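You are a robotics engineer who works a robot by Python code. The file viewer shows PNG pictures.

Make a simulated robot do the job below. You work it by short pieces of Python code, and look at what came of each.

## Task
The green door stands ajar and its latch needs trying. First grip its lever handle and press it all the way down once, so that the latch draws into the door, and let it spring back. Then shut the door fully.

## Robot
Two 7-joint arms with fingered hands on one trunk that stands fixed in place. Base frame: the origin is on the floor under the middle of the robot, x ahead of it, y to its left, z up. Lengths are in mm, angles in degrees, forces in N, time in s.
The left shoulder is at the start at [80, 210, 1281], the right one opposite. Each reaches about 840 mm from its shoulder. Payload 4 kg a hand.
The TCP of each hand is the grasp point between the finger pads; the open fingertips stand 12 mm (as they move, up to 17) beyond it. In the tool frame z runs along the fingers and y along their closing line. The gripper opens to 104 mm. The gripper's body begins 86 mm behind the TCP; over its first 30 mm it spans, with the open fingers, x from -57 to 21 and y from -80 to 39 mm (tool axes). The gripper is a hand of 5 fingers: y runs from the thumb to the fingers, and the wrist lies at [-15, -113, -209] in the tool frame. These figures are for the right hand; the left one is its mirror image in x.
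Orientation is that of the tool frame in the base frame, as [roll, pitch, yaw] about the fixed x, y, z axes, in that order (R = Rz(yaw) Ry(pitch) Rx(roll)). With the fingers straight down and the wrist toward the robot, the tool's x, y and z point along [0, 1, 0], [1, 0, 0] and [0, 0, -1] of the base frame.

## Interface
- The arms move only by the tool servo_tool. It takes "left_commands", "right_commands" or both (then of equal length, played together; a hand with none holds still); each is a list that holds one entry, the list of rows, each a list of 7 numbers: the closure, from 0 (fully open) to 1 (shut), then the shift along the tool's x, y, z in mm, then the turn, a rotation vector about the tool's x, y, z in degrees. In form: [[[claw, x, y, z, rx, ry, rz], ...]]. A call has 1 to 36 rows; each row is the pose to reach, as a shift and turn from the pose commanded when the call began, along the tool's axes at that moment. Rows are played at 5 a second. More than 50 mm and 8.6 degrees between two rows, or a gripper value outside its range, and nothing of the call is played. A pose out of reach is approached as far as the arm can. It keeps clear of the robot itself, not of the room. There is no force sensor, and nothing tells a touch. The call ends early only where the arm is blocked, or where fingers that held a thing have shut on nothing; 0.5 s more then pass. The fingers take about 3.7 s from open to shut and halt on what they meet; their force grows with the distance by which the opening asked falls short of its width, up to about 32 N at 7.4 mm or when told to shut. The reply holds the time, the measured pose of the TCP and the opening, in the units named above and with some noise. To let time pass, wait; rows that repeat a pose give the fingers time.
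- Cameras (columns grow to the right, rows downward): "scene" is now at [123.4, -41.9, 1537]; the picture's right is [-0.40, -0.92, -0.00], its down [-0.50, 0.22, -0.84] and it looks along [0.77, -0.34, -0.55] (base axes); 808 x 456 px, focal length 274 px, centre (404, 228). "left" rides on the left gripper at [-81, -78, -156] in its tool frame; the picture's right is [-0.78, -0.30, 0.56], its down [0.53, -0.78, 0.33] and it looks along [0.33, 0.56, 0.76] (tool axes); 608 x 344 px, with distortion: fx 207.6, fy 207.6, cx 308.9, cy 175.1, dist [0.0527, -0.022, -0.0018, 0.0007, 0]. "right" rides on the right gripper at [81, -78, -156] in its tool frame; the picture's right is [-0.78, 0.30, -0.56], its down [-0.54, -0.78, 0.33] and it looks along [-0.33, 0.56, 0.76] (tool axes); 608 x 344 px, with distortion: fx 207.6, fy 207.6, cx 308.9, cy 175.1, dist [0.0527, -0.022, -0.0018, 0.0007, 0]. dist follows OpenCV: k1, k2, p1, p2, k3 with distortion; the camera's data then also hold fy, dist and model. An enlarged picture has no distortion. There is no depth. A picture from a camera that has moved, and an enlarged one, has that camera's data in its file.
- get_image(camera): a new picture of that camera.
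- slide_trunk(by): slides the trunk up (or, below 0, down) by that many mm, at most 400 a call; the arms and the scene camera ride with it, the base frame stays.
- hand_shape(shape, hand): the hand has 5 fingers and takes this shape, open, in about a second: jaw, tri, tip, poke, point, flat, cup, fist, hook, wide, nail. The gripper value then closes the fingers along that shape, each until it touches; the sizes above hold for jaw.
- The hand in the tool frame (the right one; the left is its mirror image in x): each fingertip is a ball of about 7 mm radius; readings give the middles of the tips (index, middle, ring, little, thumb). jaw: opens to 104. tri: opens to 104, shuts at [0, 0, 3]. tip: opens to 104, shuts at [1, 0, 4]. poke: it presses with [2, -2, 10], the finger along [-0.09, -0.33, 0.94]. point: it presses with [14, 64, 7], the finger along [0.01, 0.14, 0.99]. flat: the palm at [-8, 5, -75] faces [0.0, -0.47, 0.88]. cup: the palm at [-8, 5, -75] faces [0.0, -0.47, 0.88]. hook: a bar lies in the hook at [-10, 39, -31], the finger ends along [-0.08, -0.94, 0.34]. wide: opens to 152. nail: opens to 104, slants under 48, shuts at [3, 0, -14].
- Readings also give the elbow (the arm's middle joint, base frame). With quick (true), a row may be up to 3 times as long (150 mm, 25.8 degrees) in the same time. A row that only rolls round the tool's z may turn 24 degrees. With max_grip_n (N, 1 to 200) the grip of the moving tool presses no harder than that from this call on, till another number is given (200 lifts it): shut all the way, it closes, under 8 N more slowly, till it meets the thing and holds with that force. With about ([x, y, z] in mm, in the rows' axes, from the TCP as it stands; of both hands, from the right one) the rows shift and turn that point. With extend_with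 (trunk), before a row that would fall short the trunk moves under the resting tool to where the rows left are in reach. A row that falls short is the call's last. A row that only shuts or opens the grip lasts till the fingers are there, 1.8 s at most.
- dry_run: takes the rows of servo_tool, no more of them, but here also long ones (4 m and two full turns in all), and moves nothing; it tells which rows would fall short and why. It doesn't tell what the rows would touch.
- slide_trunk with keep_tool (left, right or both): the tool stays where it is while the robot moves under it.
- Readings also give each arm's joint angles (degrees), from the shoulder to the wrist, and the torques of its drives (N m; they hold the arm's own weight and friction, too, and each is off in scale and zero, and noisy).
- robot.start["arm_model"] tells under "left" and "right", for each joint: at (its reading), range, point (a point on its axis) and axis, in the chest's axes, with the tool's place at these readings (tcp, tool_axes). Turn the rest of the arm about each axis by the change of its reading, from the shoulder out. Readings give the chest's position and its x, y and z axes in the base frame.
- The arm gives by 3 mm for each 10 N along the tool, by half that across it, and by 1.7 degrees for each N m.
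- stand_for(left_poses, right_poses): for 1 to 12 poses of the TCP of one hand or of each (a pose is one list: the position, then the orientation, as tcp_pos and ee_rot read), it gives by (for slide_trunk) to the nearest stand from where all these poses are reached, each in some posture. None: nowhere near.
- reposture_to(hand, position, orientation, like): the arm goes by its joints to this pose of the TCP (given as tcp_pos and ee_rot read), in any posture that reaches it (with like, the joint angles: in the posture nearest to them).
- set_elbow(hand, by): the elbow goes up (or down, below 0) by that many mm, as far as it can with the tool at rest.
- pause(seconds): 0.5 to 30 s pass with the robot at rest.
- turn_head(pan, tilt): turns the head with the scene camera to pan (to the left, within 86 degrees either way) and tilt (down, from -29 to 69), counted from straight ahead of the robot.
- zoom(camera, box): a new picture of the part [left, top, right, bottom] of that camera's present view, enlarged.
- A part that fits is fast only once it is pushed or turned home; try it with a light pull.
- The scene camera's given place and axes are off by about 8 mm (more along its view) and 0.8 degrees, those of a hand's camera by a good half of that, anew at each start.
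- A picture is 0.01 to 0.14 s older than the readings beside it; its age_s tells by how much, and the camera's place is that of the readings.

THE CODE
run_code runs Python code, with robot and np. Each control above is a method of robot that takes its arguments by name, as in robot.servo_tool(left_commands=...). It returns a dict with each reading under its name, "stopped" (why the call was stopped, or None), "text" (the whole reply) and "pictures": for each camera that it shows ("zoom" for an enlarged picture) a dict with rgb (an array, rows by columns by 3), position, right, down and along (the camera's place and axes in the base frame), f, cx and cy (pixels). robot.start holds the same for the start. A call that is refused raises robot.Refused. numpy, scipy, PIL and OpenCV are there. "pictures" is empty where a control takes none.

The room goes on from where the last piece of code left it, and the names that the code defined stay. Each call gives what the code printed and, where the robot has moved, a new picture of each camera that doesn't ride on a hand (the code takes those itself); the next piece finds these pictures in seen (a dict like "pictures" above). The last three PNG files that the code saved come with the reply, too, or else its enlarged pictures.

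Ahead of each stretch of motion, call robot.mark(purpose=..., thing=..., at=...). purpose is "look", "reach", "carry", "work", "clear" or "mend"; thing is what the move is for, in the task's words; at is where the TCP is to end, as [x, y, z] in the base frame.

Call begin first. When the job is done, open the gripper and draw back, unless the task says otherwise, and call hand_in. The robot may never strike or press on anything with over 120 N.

Request:
begin()

```text
The code runs in /workdir/runs/start0.
clock: 0.0
left_tcp_pos: [591.4, -32.9, 1169.8]
left_ee_rot: [-179.9, -0.2, 90.0]
left_gripper_width: 103.7
left_shape: jaw
left_fingertips: [[-6.2, 58.4, 2.9], [11.1, 58.6, 4.5], [28.5, 59.1, -0.2], [43.1, 56.5, -18.9], [-0.2, -59.9, 1.9]]
left_joint angles: [-16.4, 69.4, -22.8, 70.9, 3.2, -105.4, 33.0]
left_joint torques: [-0.11, 16.29, 2.02, 4.34, -0.49, 0.78, 0.02]
left_elbow: [343.4, 139.5, 1159.4]
right_tcp_pos: [370.8, -462.1, 1188.9]
right_ee_rot: [-180.0, -0.1, 90.1]
right_gripper_width: 103.7
right_shape: jaw
right_fingertips: [[5.8, 58.4, 3.2], [-11.6, 58.6, 4.8], [-27.8, 58.9, 0.2], [-43.3, 57.4, -18.9], [-0.1, -58.8, 1.3]]
right_joint angles: [78.6, 63.2, -26.4, 103.7, 65.5, -115.4, -5.9]
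right_joint torques: [0.39, 10.58, 2.7, 1.61, 0.12, 0.9, -0.09]
right_elbow: [122.6, -466.1, 1131.4]
trunk travel left (down, up): [-656.0, 184.0]
chest position: [2.8, -2.3, 1280.9]
chest axes: [[1.0, 0.0, -0.0025], [0.0, 1.0, 0.0016], [0.0025, -0.0016, 1.0]]
head pan, tilt: [-23.7, 33.0]
at 0 s; pictures: scene
```

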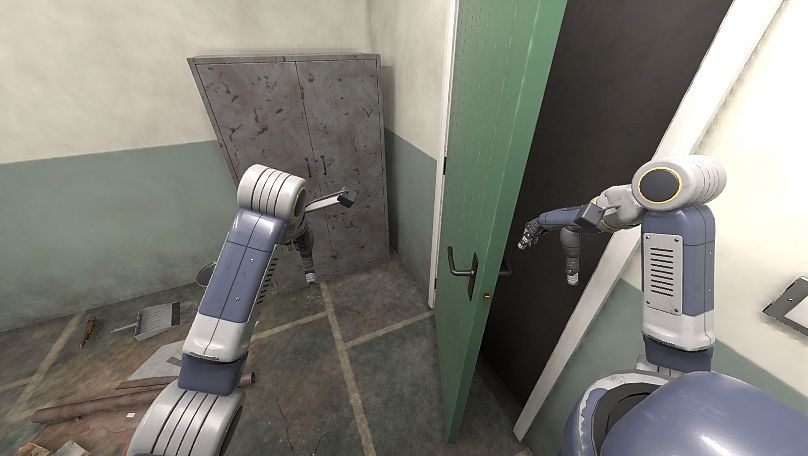

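```python
from PIL import Image
import json
print(robot.start.keys())
print(robot.start["arm_model"])
p=robot.start['pictures']['scene']
print({k:v for k,v in p.items() if k!='rgb'})
S0=p
def save(p,name,scale=1):
    im=Image.fromarray(np.asarray(p['rgb']).astype(np.uint8))
    if scale!=1: im=im.resize((im.width*scale,im.height*scale),Image.LANCZOS)
    im.save(name)
z=robot.zoom(camera='scene',box=[430,225,530,325]); Z0=z['pictures']['zoom']; save(Z0,'z0.png')
print({k:v for k,v in Z0.items() if k!='rgb'},Z0['rgb'].shape)
L0=robot.get_image(camera='left')['pictures']['left']; save(L0,'l0.png',2)
R0=robot.get_image(camera='right')['pictures']['right']; save(R0,'r0.png',2)
print({k:v for k,v in L0.items() if k!='rgb'})
print({k:v for k,v in R0.items() if k!='rgb'})
```

```text
dict_keys(['stopped', 'text', 'clock', 'left_tcp_pos', 'left_ee_rot', 'left_gripper_width', 'left_shape', 'left_fingertips', 'left_joint angles', 'left_joint torques', 'left_elbow', 'right_tcp_pos', 'right_ee_rot', 'right_gripper_width', 'right_shape', 'right_fingertips', 'right_joint angles', 'right_joint torques', 'right_elbow', 'trunk travel left (down, up)', 'chest position', 'chest axes', 'head pan, tilt', 'pictures', 'arm_model'])
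{'left': {'at': [-16.41, 69.35, -22.81, 70.94, 3.19, -105.44, 33.0], 'range': [[-107.0, 107.0], [-66.0, 124.0], [-147.0, 147.0], [2.0, 147.0], [-164.0, 164.0], [-115.0, 115.0], [-172.0, 172.0]], 'point': [[76.6, 212.2, 69.9], [76.8, 212.1, -0.1], [157.7, 188.3, -31.6], [342.3, 141.9, -122.3], [373.0, 93.6, -42.7], [471.5, -13.2, 100.6], [513.8, -13.3, 44.9]], 'axis': [[-0.0025, 0.0016, 1.0], [-0.2825, -0.9593, 0.0009], [-0.8985, 0.2649, 0.35], [-0.3906, -0.8463, -0.3623], [-0.4826, 0.5234, -0.7022], [-0.4337, -0.8394, -0.3276], [-0.6049, 0.0018, 0.7963]], 'slides': [False, False, False, False, False, False, False], 'tcp': [585.7, -28.6, -108.2], 'tool_axes': [[0.0, 1.0, -0.0022], [1.0, 0.0, 0.0039], [0.0039, -0.0022, -1.0]]}, 'right': {'at': [78.65, 63.23, -26.36, 103.73, 65.5, -115.39, -5.87], 'range': [[-107.0, 107.0], [-66.0, 124.0], [-147.0, 147.0], [2.0, 147.0], [-164.0, 164.0], [-115.0, 115.0], [-172.0, 172.0]], 'point': [[76.6, -207.8, 70.6], [76.8, -207.9, 0.6], [92.7, -286.7, -39.7], [119.6, -464.6, -150.0], [157.5, -454.8, -60.1], [250.6, -473.2, 120.5], [292.9, -473.3, 64.8]], 'axis': [[0.0025, -0.0016, -1.0], [-0.9804, -0.1969, -0.0021], [0.1769, -0.8761, -0.4485], [-0.8401, -0.3718, 0.395], [0.4562, -0.0903, 0.8853], [-0.0813, -0.9949, -0.0596], [0.6049, -0.0018, -0.7963]], 'slides': [False, False, False, False, False, False, False], 'tcp': [364.9, -458.7, -88.3], 'tool_axes': [[-0.0001, 1.0, -0.0023], [1.0, 0.0001, 0.0039], [0.0039, -0.0023, -1.0]]}}
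{'position': array([ 123.4,  -41.9, 1537. ]), 'right': array([-4.025e-01, -9.154e-01, -5.000e-04]), 'down': array([-0.5013,  0.2208, -0.8366]), 'along': array([ 0.766 , -0.3365, -0.5477]), 'f': 273.8, 'cx': 404.0, 'cy': 228.0, 'age_s': 0.047}
{'position': array([ 123.4,  -41.9, 1537. ]), 'right': array([-4.025e-01, -9.154e-01, -5.000e-04]), 'down': array([-0.5013,  0.2208, -0.8366]), 'along': array([ 0.766 , -0.3365, -0.5477]), 'f': 1248.7, 'cx': 57.4, 'cy': 13.7, 'age_s': 0.047} (456, 808, 3)
{'position': array([ 514.6, -113.7, 1326.7]), 'right': array([-0.2971, -0.7746, -0.5582]), 'down': array([-0.7768,  0.536 , -0.3305]), 'along': array([ 0.5552,  0.3355, -0.761 ]), 'f': 207.6, 'cx': 308.9, 'cy': 175.1, 'fy': 207.6, 'dist': array([ 0.0527, -0.022 , -0.0018,  0.0007,  0.    ]), 'model': 'radial', 'age_s': 0.016}
{'position': array([ 292.9, -381.2, 1344.9]), 'right': array([ 0.2961, -0.7769,  0.5555]), 'down': array([-0.7778, -0.5338, -0.3318]), 'along': array([ 0.5543, -0.3338, -0.7625]), 'f': 207.6, 'cx': 308.9, 'cy': 175.1, 'fy': 207.6, 'dist': array([ 0.0527, -0.022 , -0.0018,  0.0007,  0.    ]), 'model': 'radial', 'age_s': 0.02}
at 0 s; pictures: z0.png, l0.png, r0.png
```

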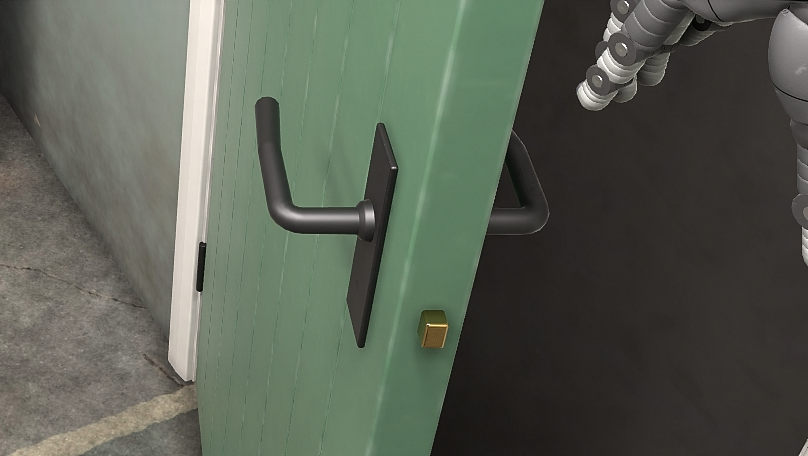

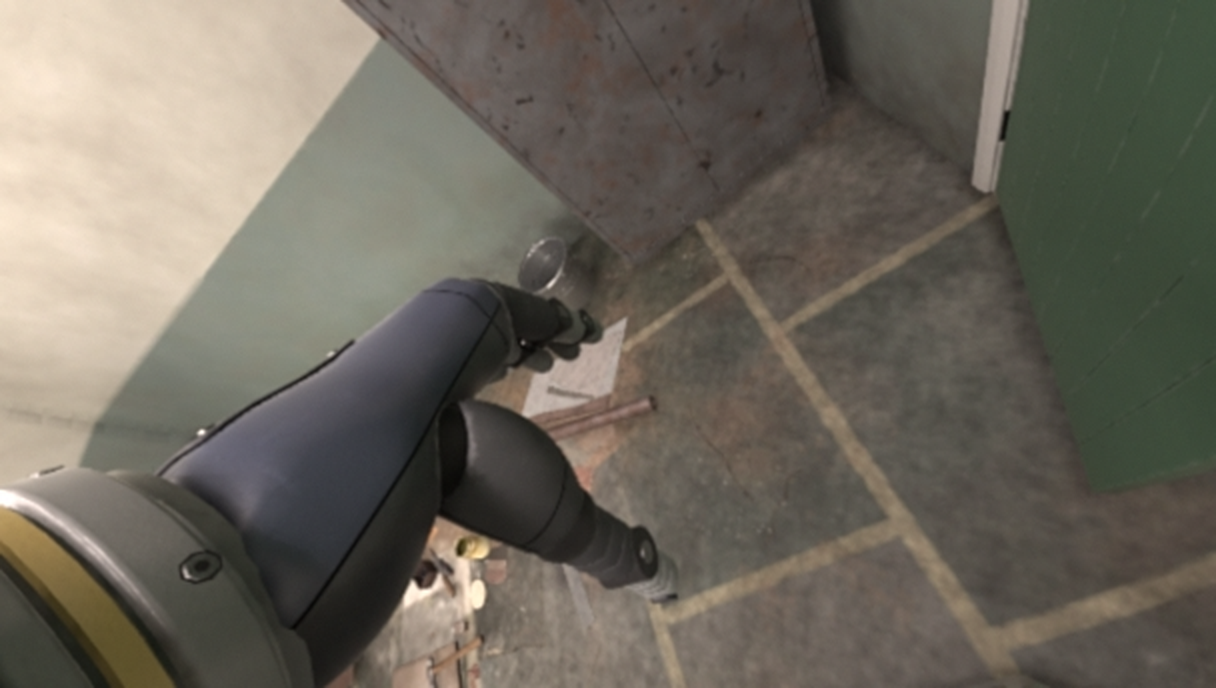

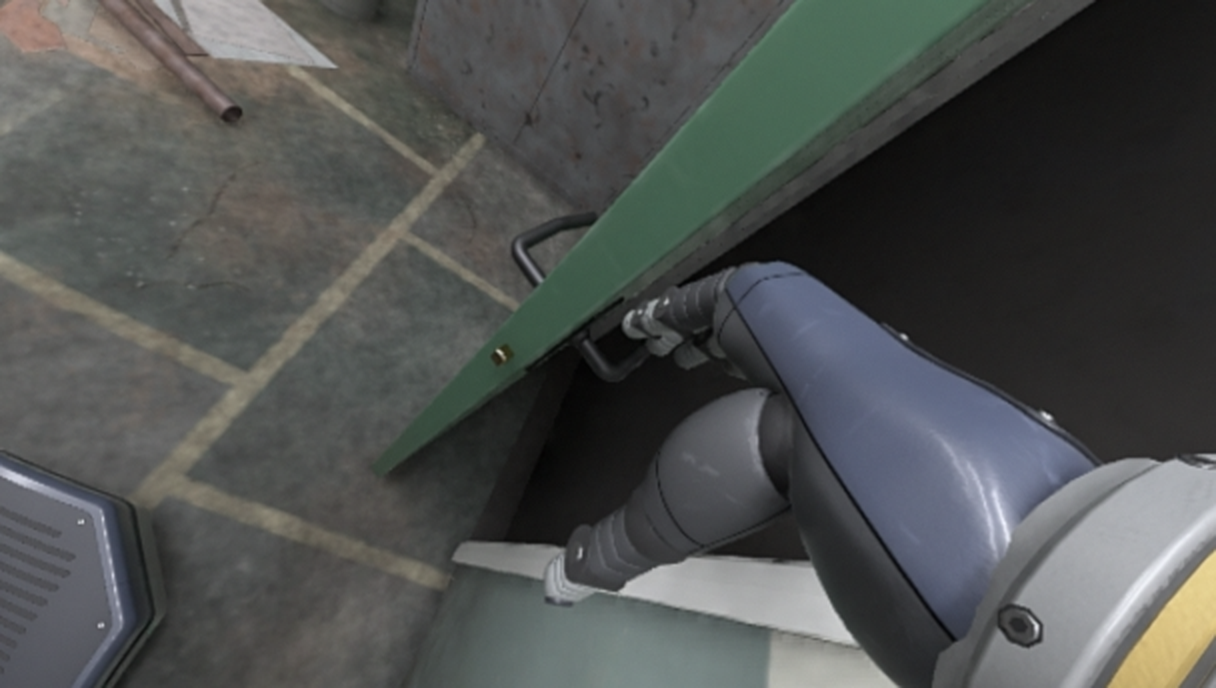

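```python
import cv2
def ray(p,u,v):
    if 'dist' in p and p.get('dist') is not None:
        K=np.array([[p['f'],0,p['cx']],[0,p.get('fy',p['f']),p['cy']],[0,0,1.]])
        x,y=cv2.undistortPoints(np.array([[[u,v]]],float),K,np.array(p['dist'],float))[0,0]
    else:
        x,y=(u-p['cx'])/p['f'],(v-p['cy'])/p['f']
    d=np.array(p['along'])+x*np.array(p['right'])+y*np.array(p['down'])
    return np.array(p['position'],float),d/np.linalg.norm(d)
def onz(p,u,v,z=0):
    o,d=ray(p,u,v); return o+d*(z-o[2])/d[2]
def tri(*obs):
    A=np.zeros((3,3));b=np.zeros(3);rs=[]
    for p,u,v in obs:
        o,d=ray(p,u,v);M=np.eye(3)-np.outer(d,d);A+=M;b+=M@o;rs.append((o,M))
    x=np.linalg.solve(A,b)
    return x,[float(np.linalg.norm(M@(x-o))) for o,M in rs]
def proj(p,X):
    X=np.atleast_2d(X)-np.array(p['position'])
    C=np.stack([X@np.array(p['right']),X@np.array(p['down']),X@np.array(p['along'])],1)
    K=np.array([[p['f'],0,p['cx']],[0,p.get('fy',p['f']),p['cy']],[0,0,1.]])
    D=np.array(p['dist'],float) if p.get('dist') is not None else np.zeros(5)
    return cv2.projectPoints(C.astype(float),np.zeros(3),np.zeros(3),K,D)[0][:,0]
np.set_printoptions(precision=1,suppress=True,linewidth=160)
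Z1=robot.zoom(camera='right',box=[230,90,350,200])['pictures']['zoom']; save(Z1,'z1.png',2)
Z2=robot.zoom(camera='scene',box=[400,280,580,456])['pictures']['zoom']; save(Z2,'z2.png',2)
save(S0,'s0.png',2)
for Z in (Z1,Z2): print({k:v for k,v in Z.items() if k!='rgb'},Z['rgb'].shape)
```

```text
{'position': array([ 292.9, -381.2, 1344.9]), 'right': array([ 0.3, -0.8,  0.6]), 'down': array([-0.8, -0.5, -0.3]), 'along': array([ 0.6, -0.3, -0.8]), 'f': 658.1, 'cx': 363.1, 'cy': 266.6, 'age_s': 0.02} (346, 608, 3)
{'position': array([ 123.4,  -41.9, 1537. ]), 'right': array([-0.4, -0.9, -0. ]), 'down': array([-0.5,  0.2, -0.8]), 'along': array([ 0.8, -0.3, -0.5]), 'f': 709.5, 'cx': 181.2, 'cy': -134.7, 'age_s': 0.047} (456, 808, 3)
at 0 s; pictures: z1.png, z2.png, s0.png
```

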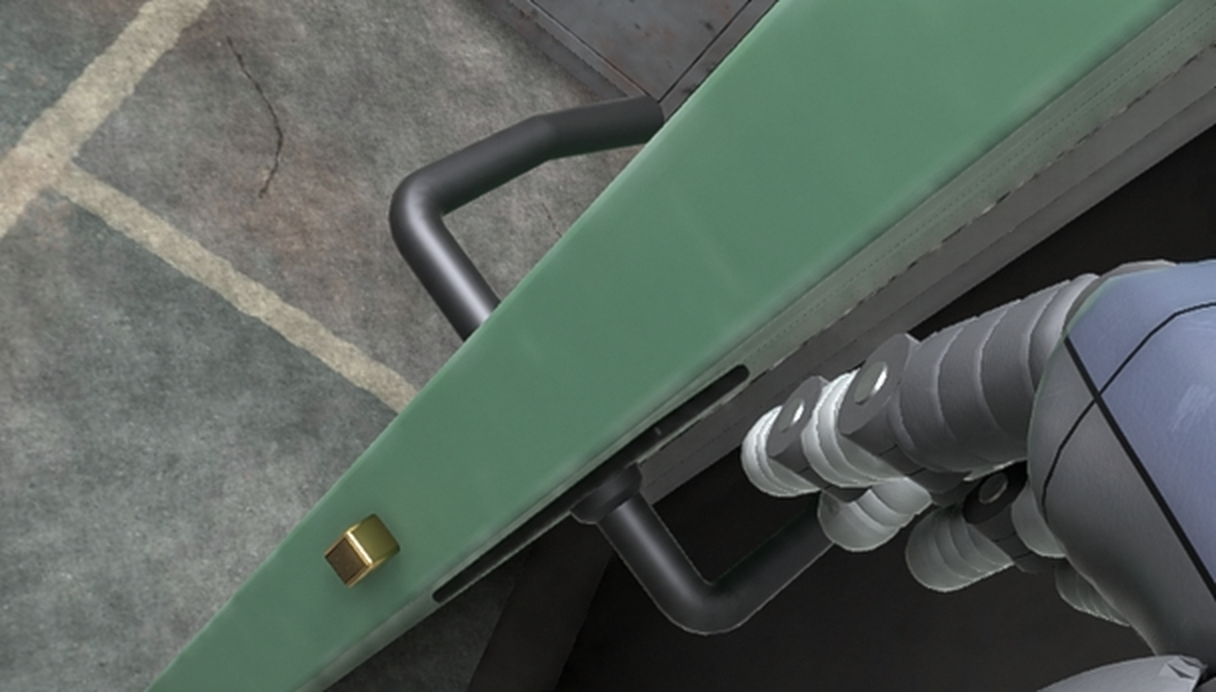

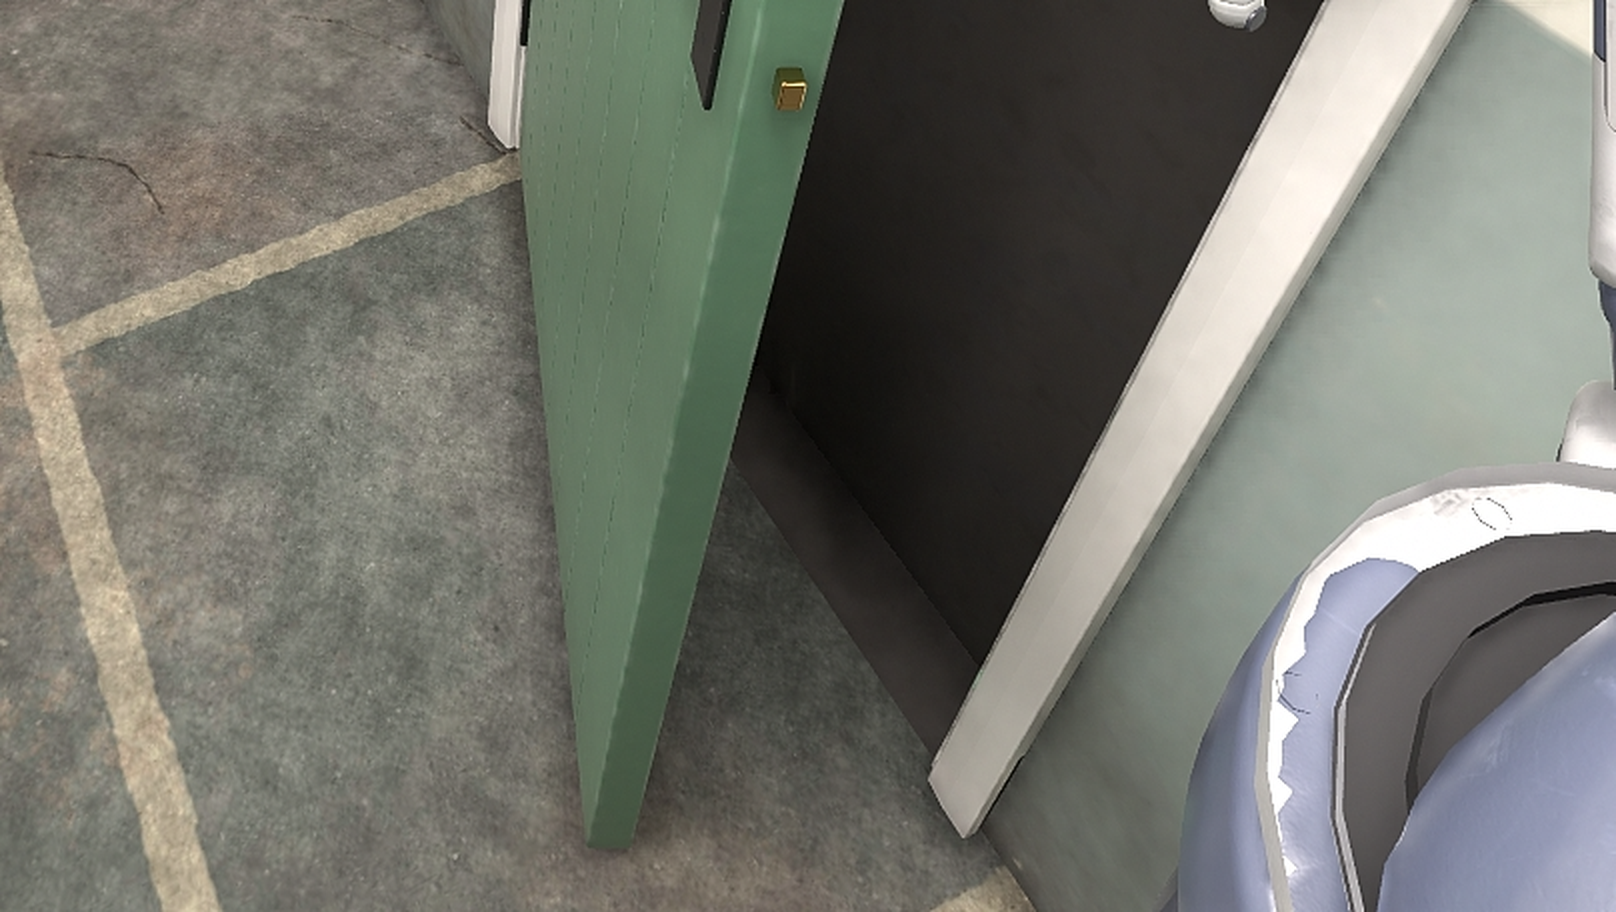

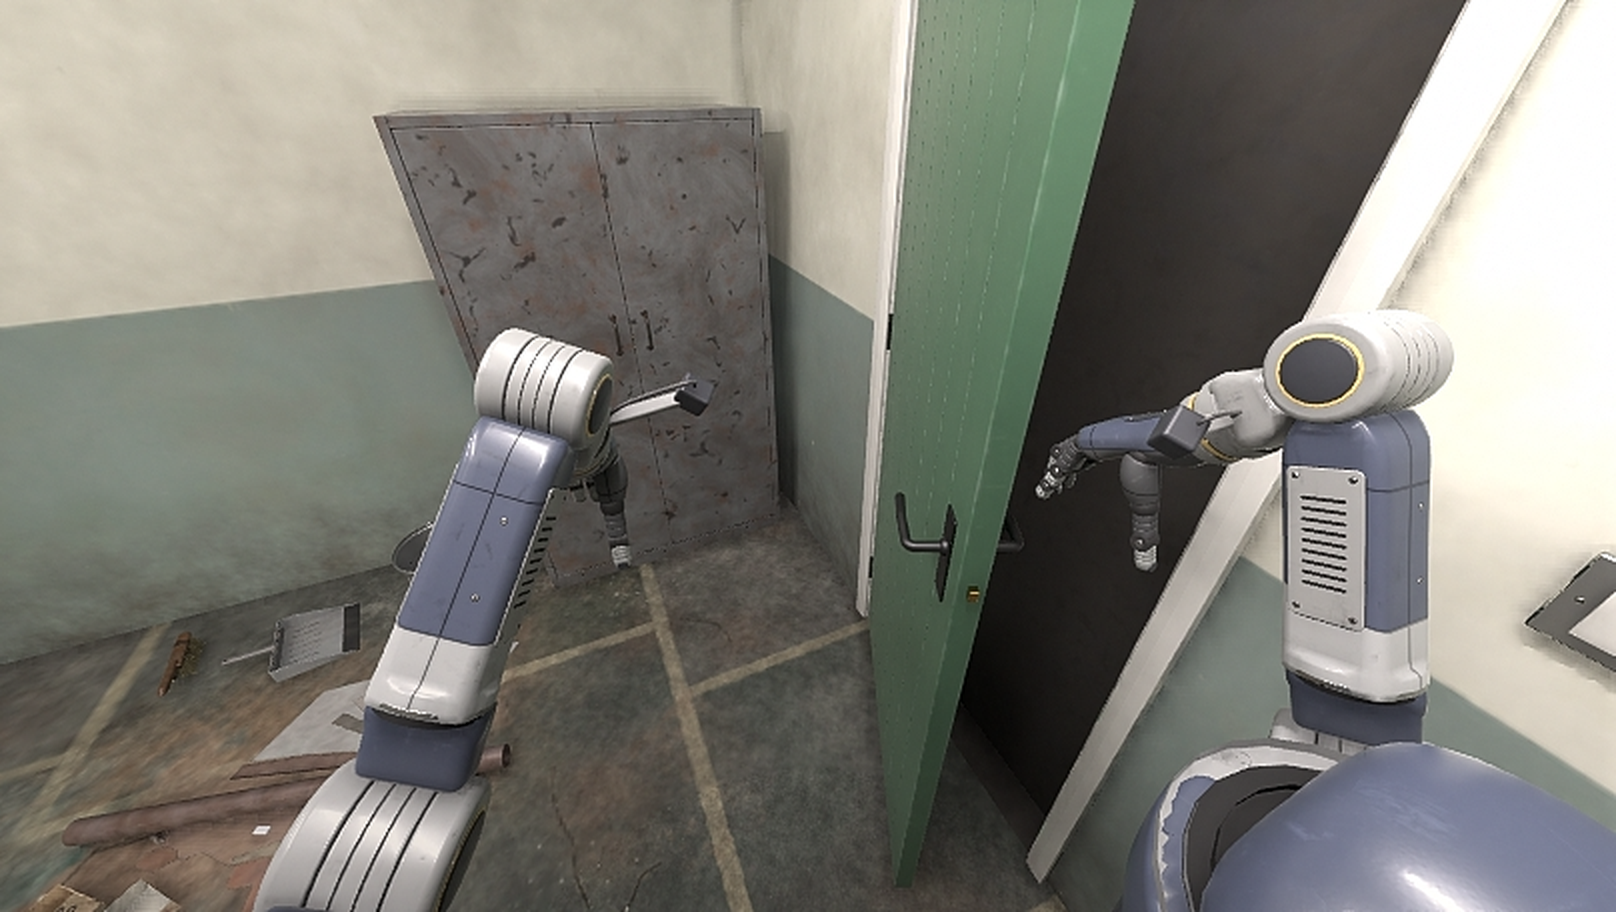

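```python
print('door bottom front corner',onz(Z2,587/2,848/2,8),onz(R0,370/2,468/2,8),onz(L0,1094/2,493/2,8))
print(tri((Z2,587/2,848/2),(R0,370/2,468/2),(L0,1094/2,493/2)))
print('door bottom back corner',onz(Z2,631/2,848/2,8),onz(R0,384/2,478/2,8))
print('door hinge bottom',onz(Z2,521/2,165/2,8),onz(L0,998/2,205/2,8))
print('frame hinge side',onz(Z2,517/2,149/2),onz(Z2,503/2,149/2),onz(Z2,488/2,125/2),onz(L0,990/2,193/2),onz(L0,972/2,184/2))
print('frame latch side',onz(Z2,929/2,780/2),onz(Z2,964/2,838/2),onz(Z2,978/2,830/2),onz(R0,452/2,560/2),onz(R0,460/2,543/2))
print('threshold',onz(Z2,733/2,460/2),onz(Z2,930/2,750/2),onz(Z2,775/2,395/2),onz(Z2,978/2,662/2))
print('latch',tri((Z0,435,336),(Z1,347/2,561/2)))
print('elbow of handle',tri((Z0,284,217),(Z1,414/2,205/2)))
print('bend',tri((Z0,269,142),(Z1,545/2,138/2)))
print('tip',tri((Z0,267,103),(Z1,660/2,118/2)))
print('rear elbow',tri((Z0,535,219),(Z1,705/2,607/2)))
```

```text
door bottom front corner [ 513.1 -431.6    8. ] [ 477.  -411.6    8. ] [ 483.  -418.7    8. ]
(array([ 480.8, -406.6,   89.6]), [11.67822803490336, 15.230686369099024, 7.795836563173039])
door bottom back corner [ 497.3 -467.6    8. ] [ 468.4 -455.4    8. ]
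door hinge bottom [1202.9 -748.     8. ] [1152.7 -726.8    8. ]
frame hinge side [1234.6 -759.9    0. ] [1242.3 -742.5    0. ] [1287.6 -743.5    0. ] [1200. -742.    0.] [1253.9 -734.4    0. ]
frame latch side [ 432.4 -751.7    0. ] [ 384.7 -748.8    0. ] [ 384.2 -764.8    0. ] [ 351.7 -726.2    0. ] [ 396.4 -725.1    0. ]
threshold [ 757.1 -768.2    0. ] [ 451.  -769.7    0. ] [ 801.1 -858.7   -0. ] [ 491.  -866.7    0. ]
latch (array([ 464.1, -422. , 1015. ]), [9.855085069437749, 9.855085069437573])
elbow of handle (array([ 569. , -387.2, 1026.6]), [7.867639252779106, 7.867639252779059])
bend (array([ 623.2, -409.9, 1032.5]), [10.288838909510735, 10.288838909510535])
tip (array([ 679.6, -443.1, 1016.9]), [7.452862720209134, 7.452862720209146])
rear elbow (array([ 504.3, -520.8, 1030.4]), [8.693591349256938, 8.693591349256975])
at 0 s; pictures: none, as the robot has not moved
```

```python
from scipy.spatial.transform import Rotation as Rot
from PIL import ImageDraw
def Rm(e): return Rot.from_euler('xyz',e,degrees=True).as_matrix()
st=robot.start
def tips(st,h):
    return np.array(st[h+'_tcp_pos'])+np.array(st[h+'_fingertips'])@Rm(st[h+'_ee_rot']).T
def ov(p,pts,name,scale=2):
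    im=Image.fromarray(np.asarray(p['rgb']).astype(np.uint8)); im=im.resize((im.width*scale,im.height*scale),Image.LANCZOS)
    d=ImageDraw.Draw(im)
    for i,(u,v) in enumerate(proj(p,pts)*scale):
        d.ellipse([u-3,v-3,u+3,v+3],outline=(255,0,0)); d.text((u+5,v),str(i),fill=(255,255,0))
    im.save(name)
Z3=robot.zoom(camera='scene',box=[505,215,600,295])['pictures']['zoom']; ov(Z3,tips(st,'right'),'z3.png')
Z4=robot.zoom(camera='scene',box=[290,260,380,360])['pictures']['zoom']; ov(Z4,tips(st,'left'),'z4.png')
Z5=robot.zoom(camera='right',box=[150,40,400,320])['pictures']['zoom']; ov(Z5,tips(st,'right'),'z5.png',3)
print(proj(Z3,tips(st,'right'))*2,proj(Z4,tips(st,'left'))*2,proj(Z5,tips(st,'right'))*3)
```

```text
[[ 528.7  419.1]
 [ 597.9  401.7]
 [ 669.3  359.3]
 [ 767.8  259.5]
 [1136.7  834.6]] [[ 552.8 -100. ]
 [ 479.5  -77.6]
 [ 398.4  -76.4]
 [ 314.1 -118.6]
 [ 597.1  225.8]] [[1071.   452.2]
 [1113.2  486.6]
 [1164.1  510. ]
 [1248.8  521.6]
 [ 941.9  899.5]]
at 0 s; pictures: z3.png, z4.png, z5.png
```

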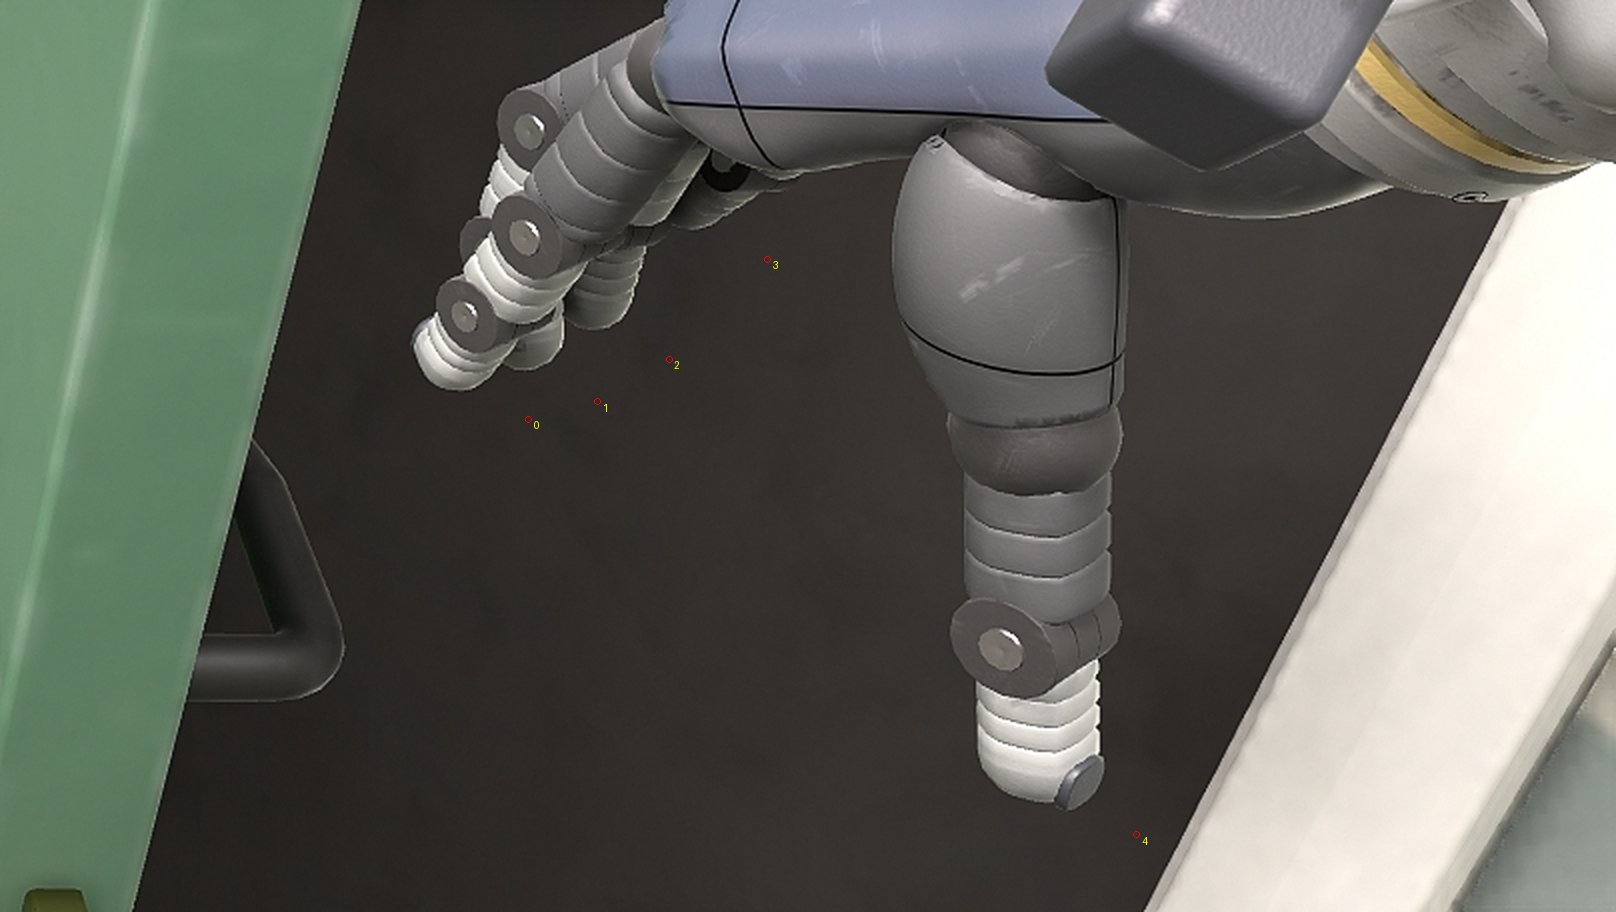

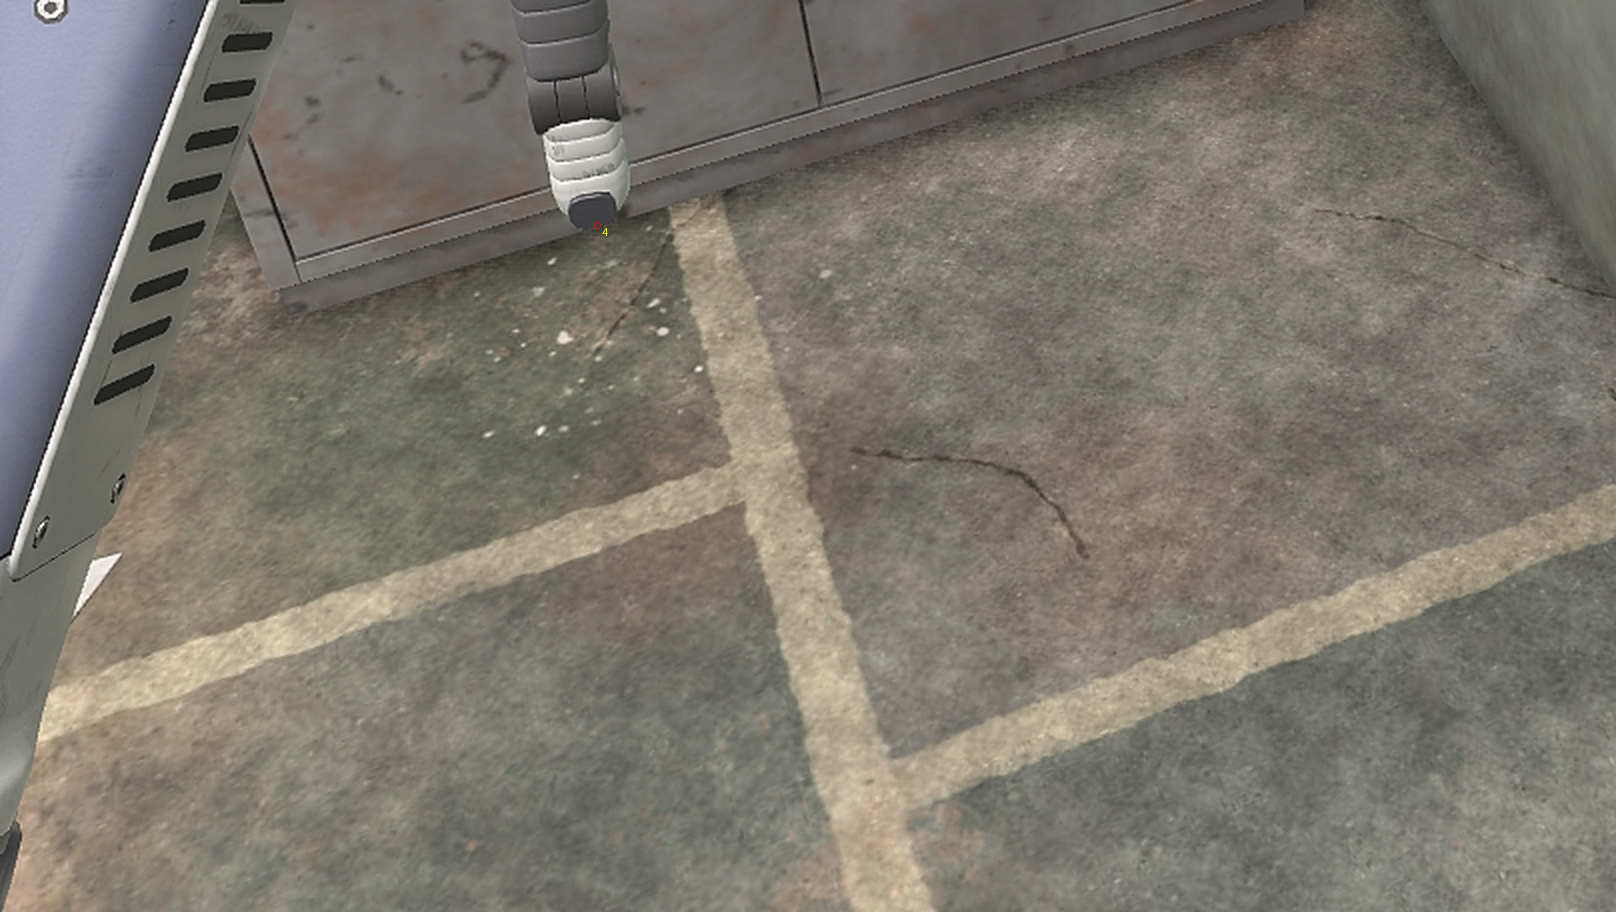

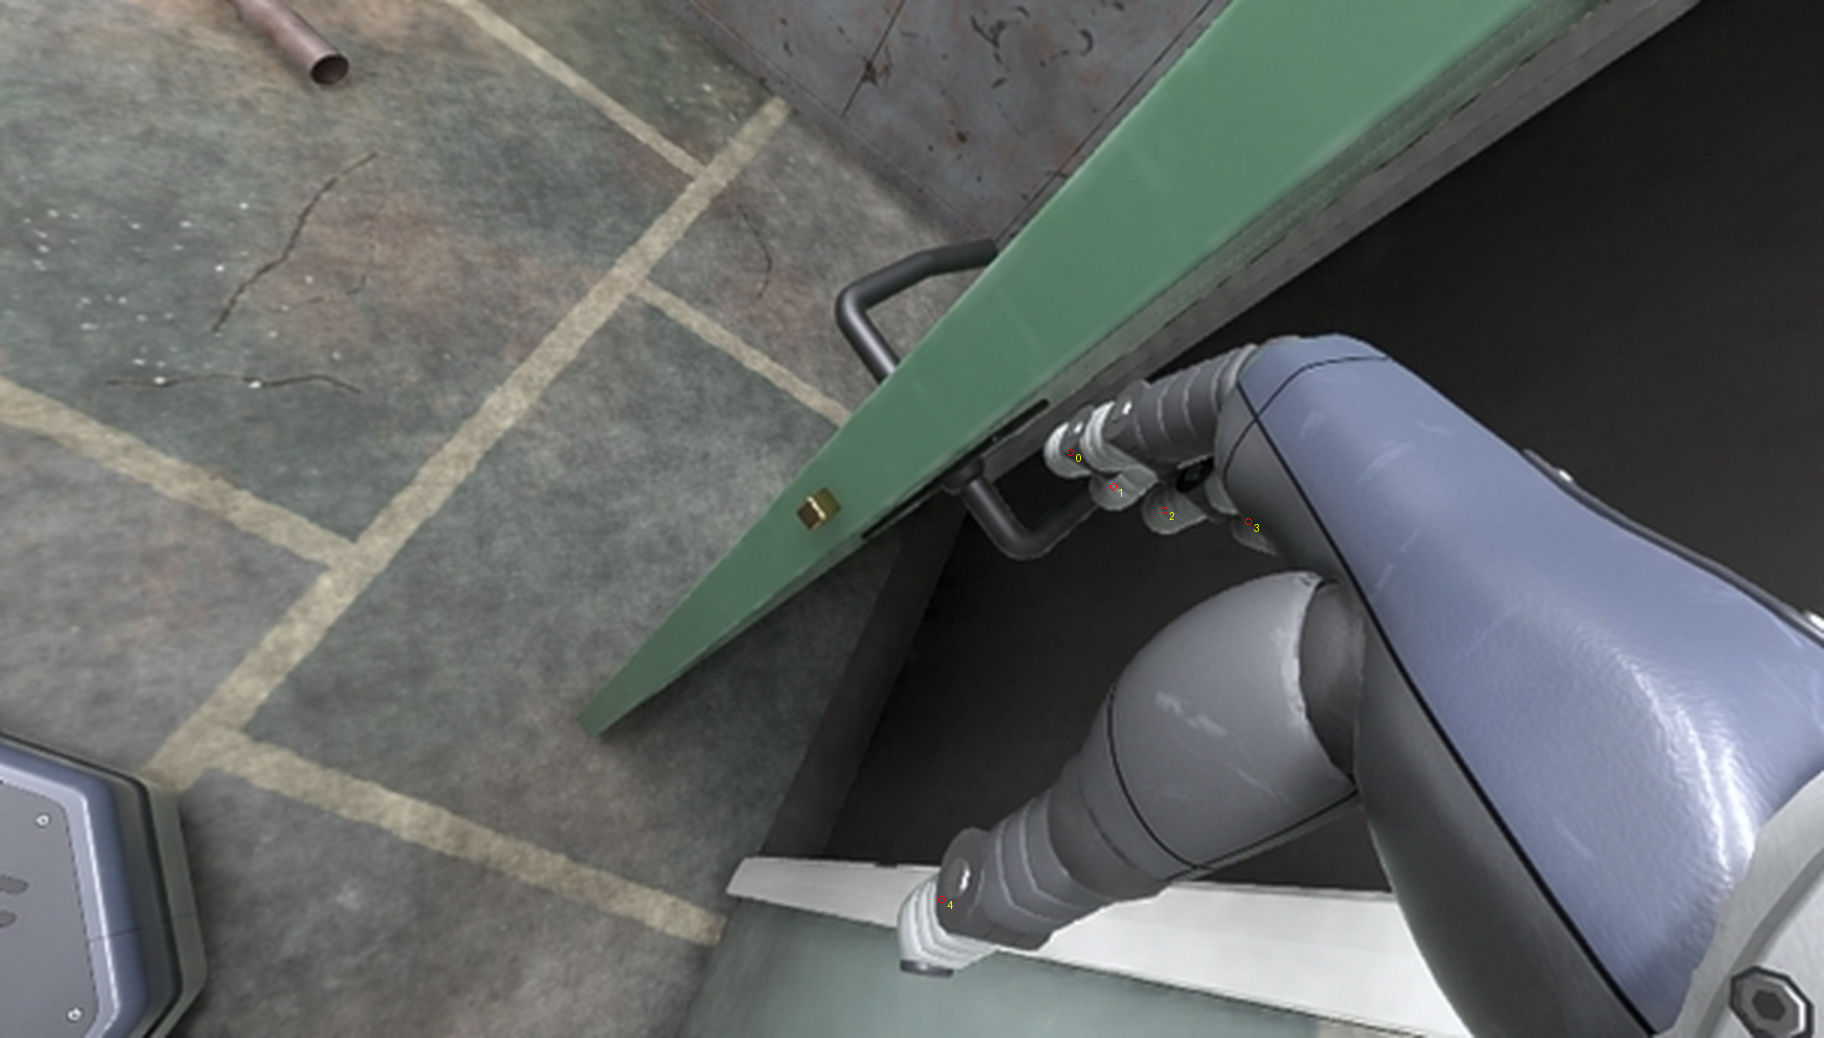

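```python
def zoom(cam,box): return robot.zoom(camera=cam,box=box)['pictures']['zoom']
FS=zoom('scene',[200,250,560,456]); FR=zoom('right',[0,20,330,344]); FL=zoom('left',[300,60,608,344])
xs=np.arange(200,1700,2.5); ys=np.arange(-900,400,2.5)
GX,GY=np.meshgrid(xs,ys); G=np.stack([GX.ravel(),GY.ravel(),0*GX.ravel()],1)
def pin(p,X):
    X=np.atleast_2d(X)-np.array(p['position'])
    z=X@np.array(p['along'])
    return np.stack([X@np.array(p['right'])/z*p['f']+p['cx'],X@np.array(p['down'])/z*p['f']+p['cy']],1)
def ortho(p):
    uv=(pin(p,G)-0.5).astype(np.float32).reshape(GX.shape+(2,))
    return cv2.remap(np.asarray(p['rgb']).astype(np.uint8),uv[...,0],uv[...,1],cv2.INTER_CUBIC)
OS,OR_,OL=ortho(FS),ortho(FR),ortho(FL)
Image.fromarray(np.hstack([OS,OR_,OL])).save('o.png')
save(FL,'fl.png',2); save(FR,'fr.png',2)
```

```text
at 0 s; pictures: o.png, fl.png, fr.png
```

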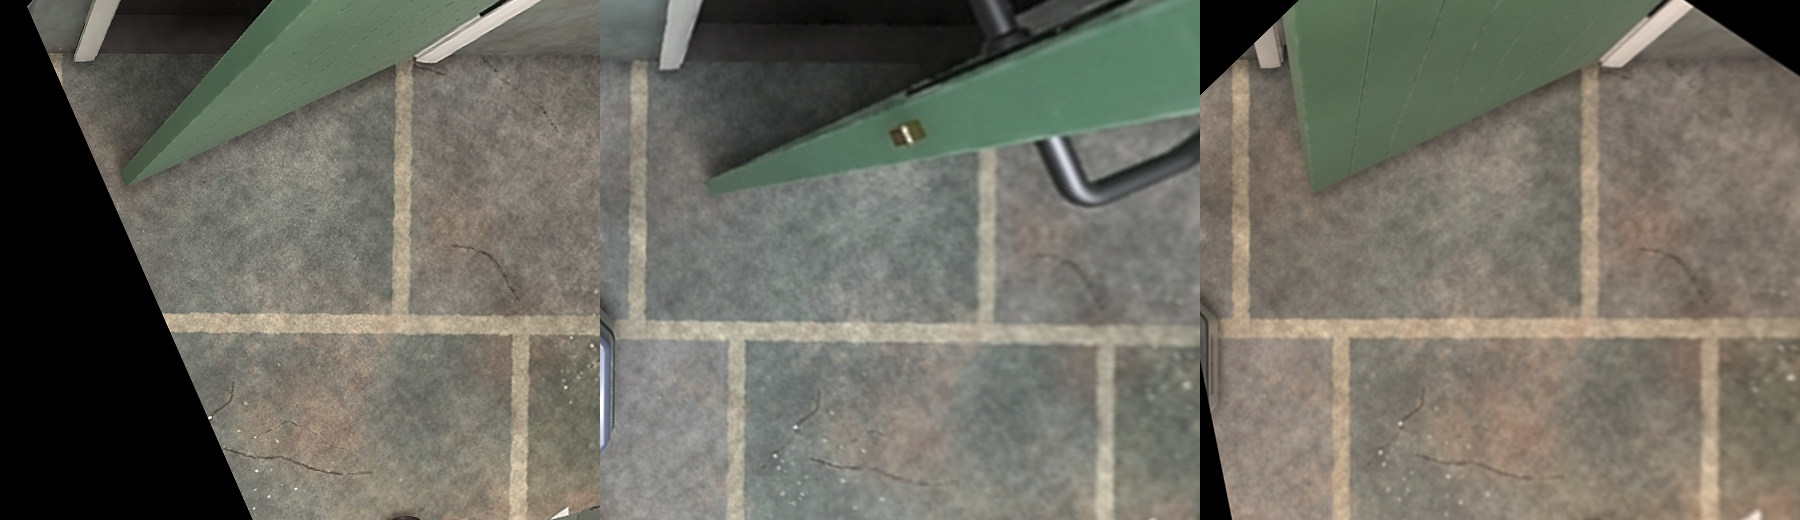

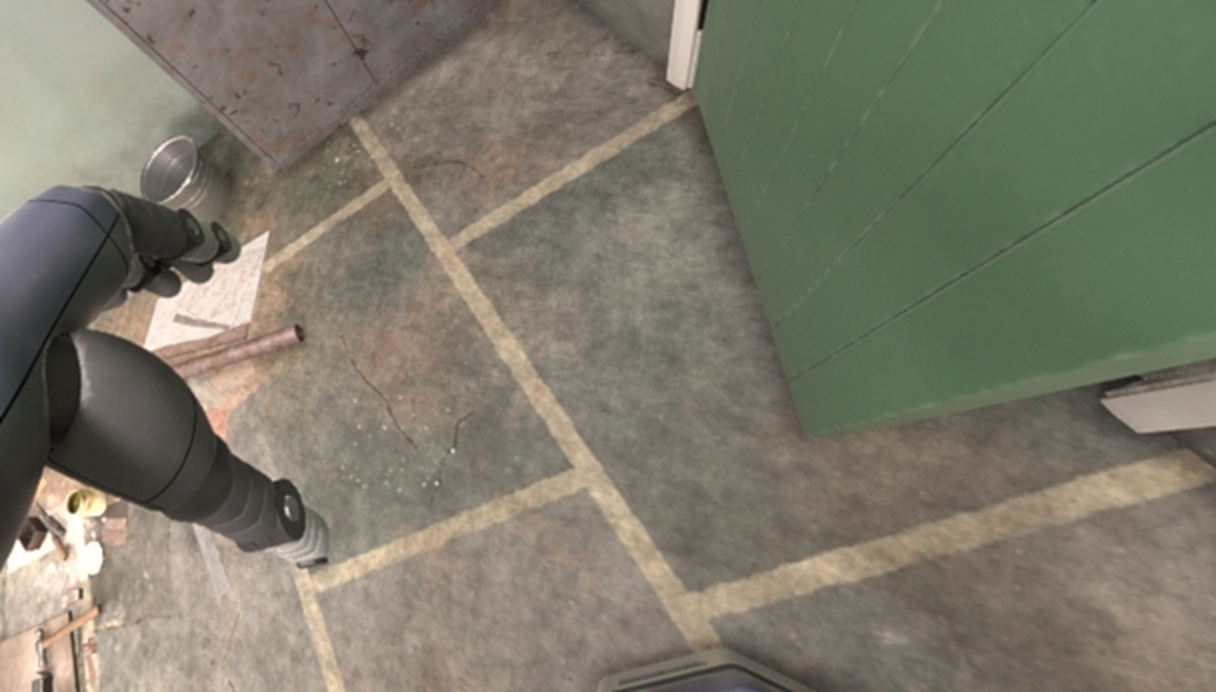

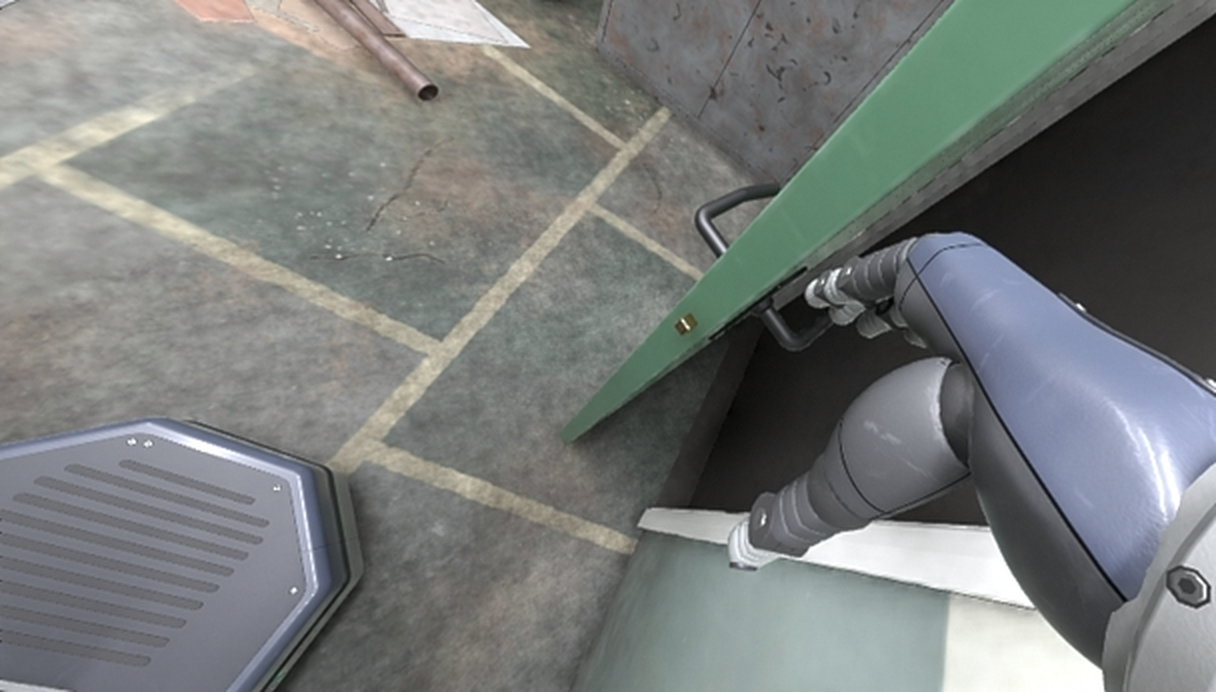

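```python
from scipy.optimize import least_squares
def prep(o):
    g=cv2.cvtColor(o,cv2.COLOR_RGB2GRAY).astype(np.float32)
    return cv2.GaussianBlur(g,(0,0),1.5)-cv2.GaussianBlur(g,(0,0),10)
gS,gR,gL=prep(OS),prep(OR_),prep(OL)
def match(a,b,cx,cy,h=28,s=24):
    if cx-h-s<0 or cy-h-s<0 or cx+h+s>=a.shape[1] or cy+h+s>=a.shape[0]: return None
    t=a[cy-h:cy+h+1,cx-h:cx+h+1]; w=b[cy-h-s:cy+h+s+1,cx-h-s:cx+h+s+1]
    r=cv2.matchTemplate(w,t,cv2.TM_CCOEFF_NORMED); _,m,_,(i,j)=cv2.minMaxLoc(r)
    if m<0.7 or i in(0,2*s) or j in (0,2*s): return None
    di=0.5*(r[j,i-1]-r[j,i+1])/(r[j,i-1]-2*r[j,i]+r[j,i+1]); dj=0.5*(r[j-1,i]-r[j+1,i])/(r[j-1,i]-2*r[j,i]+r[j+1,i])
    return cx+i-s+di,cy+j-s+dj,m
W=lambda i,j:np.array([200+2.5*i,-900+2.5*j,0])
floor=[]
for cx in range(60,560,40):
    for cy in range(90,480,40):
        if cx>80 and cy<190-(cx-115)*0.45+35: continue
        ob=[('L',FL,*pin(FL,W(cx,cy))[0])];txt=''
        for nm,g,P in(('S',gS,FS),('R',gR,FR)):
            m=match(gL,g,cx,cy)
            if m: ob.append((nm,P,*pin(P,W(m[0],m[1]))[0])); txt+=f' {nm} {m[0]-cx:.1f} {m[1]-cy:.1f}'
        if len(ob)>1: floor.append((W(cx,cy),ob))
print(len(floor),sum(len(o)==3 for _,o in floor))
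free=[(np.array([464,-422,1015.]),[('S',Z0,435,336),('R',Z1,347/2,561/2)]),
      (np.array([569,-387,1026.]),[('S',Z0,284,217),('R',Z1,414/2,207/2)]),
      (np.array([504,-520,1030.]),[('S',Z0,535,219),('R',Z1,705/2,607/2)]),
      (np.array([679,-443,1017.]),[('S',Z0,267,103),('R',Z1,660/2,118/2)]),
      (np.array([480,-415,10.]),[('S',Z2,587/2,848/2),('R',Z5,579/3,718/3),('L',FL,808/2,436/2)])]
tr=tips(st,'right');tl=tips(st,'left')
known=[(tr[0],'S',Z3,457/2,352/2),(tr[1],'S',Z3,526/2,334/2),(tr[2],'S',Z3,597/2,294/2),(tr[4],'S',Z3,1038/2,752/2),(tl[4],'S',Z4,590/2,192/2),
       (tr[0],'R',Z5,1069/3,451/3),(tr[1],'R',Z5,1113/3,486/3),(tr[2],'R',Z5,1166/3,510/3)]
def corr(p,c):
    q=dict(p);A=np.stack([p['right'],p['down'],p['along']],1)
    U,_,Vt=np.linalg.svd(A);A=U@Vt
    q['position']=np.array(p['position'])+A@c[:3]
    B=A@Rot.from_rotvec(np.radians(c[3:])).as_matrix()
    q['right'],q['down'],q['along']=B.T
    return q
def res(x):
    C={'S':x[:6],'R':x[6:12],'L':x[12:18]};r=[]
    r+=list(C['S']/[6,6,12,.6,.6,.6]);r+=list(C['R']/[3,3,6,.35,.35,.35]);r+=list(C['L']/[3,3,6,.35,.35,.35])
    k=18;cache={}
    def cp(n,P):
        if id(P) not in cache: cache[id(P)]=corr(P,C[n])
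        return cache[id(P)]
    for X,ob in floor:
        Y=X+[x[k],x[k+1],0];k+=2
        for n,P,u,v in ob: r+=list((pin(cp(n,P),Y)[0]-[u,v])/P['f']/0.0015)
    for X,ob in free:
        Y=X+x[k:k+3];k+=3
        for n,P,u,v in ob: r+=list((pin(cp(n,P),Y)[0]-[u,v])/P['f']/0.003)
    for Y,n,P,u,v in known:
        r+=list((pin(cp(n,P),Y)[0]-[u,v])/P['f']*np.linalg.norm(Y-P['position'])/2.0)
    return np.array(r)
sol=least_squares(res,np.zeros(18+2*len(floor)+3*len(free)),loss='soft_l1')
x=sol.x;np.set_printoptions(precision=2)
CAL={'scene':x[:6],'right':x[6:12],'left':x[12:18]};print(CAL)
for i,(X,_) in enumerate(free): print(X+x[18+2*len(floor)+3*i:][:3])
print(np.median(np.abs(sol.fun)),sol.fun[-38:])
cS=lambda p:corr(p,CAL['scene']);cR=lambda p:corr(p,CAL['right']);cL=lambda p:corr(p,CAL['left'])
print('door bottom back corner',onz(cS(Z2),631/2,848/2,8),onz(cR(Z5),598/3,738/3,8))
print('door hinge bottom',onz(cS(Z2),521/2,165/2,8),onz(cL(FL),695/2,95/2,8))
print('frame hinge side',onz(cS(Z2),517/2,149/2),onz(cS(Z2),503/2,149/2),onz(cS(Z2),488/2,125/2))
print('frame latch side',onz(cS(Z2),929/2,780/2),onz(cS(Z2),964/2,838/2),onz(cS(Z2),978/2,830/2))
print('threshold',onz(cS(Z2),733/2,460/2),onz(cS(Z2),930/2,750/2),onz(cS(Z2),775/2,395/2),onz(cS(Z2),978/2,662/2))
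```

```text
110 63
{'scene': array([  4.83,   1.27, -14.62,  -0.73,   0.15,   0.39]), 'right': array([-0.67, -1.52,  8.44, -0.32,  0.32,  0.29]), 'left': array([ 5.96, -2.09,  1.56, -0.23, -0.05, -0.06])}
[ 463.36 -429.4  1000.02]
[ 565.92 -392.89 1017.91]
[ 499.9  -526.38 1022.26]
[ 670.93 -447.04 1013.13]
[ 482.3  -422.96    6.3 ]
0.060703881758968556 [ 0.14  0.17  0.03 -0.11 -0.04 -0.11 -0.03  0.05 -0.34 -0.51 -0.11  0.31 -0.01 -0.06 -0.02  0.02  0.74 -0.46 -0.61  0.43 -0.29 -0.2   0.05  0.43 -0.05  0.51
 -0.18  0.35 -0.4  -0.11  0.6  -1.44  0.18  0.05  0.16  0.11  0.14  0.11]
door bottom back corner [ 465.75 -455.02    8.  ] [ 470.15 -460.63    8.  ]
door hinge bottom [1162.82 -735.21    8.  ] [1169.21 -737.42    8.  ]
frame hinge side [1193.87 -747.03    0.  ] [1201.67 -729.76    0.  ] [1246.4  -730.82    0.  ]
frame latch side [ 398.76 -737.71    0.  ] [ 351.2  -734.78    0.  ] [ 350.64 -750.69    0.  ]
threshold [ 721.49 -754.57    0.  ] [ 417.1  -755.66    0.  ] [ 764.17 -844.32    0.  ] [ 456.13 -852.04    0.  ]
at 0 s; pictures: none, as the robot has not moved
```

```python
A1=zoom('scene',[440,236,520,312]); save(A1,'a1.png',2)
A2=zoom('right',[245,95,315,152]); save(A2,'a2.png',2)
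A3=zoom('scene',[620,200,808,400]); save(A3,'a3.png',1)
```

```text
at 0 s; pictures: a1.png, a2.png, a3.png
```

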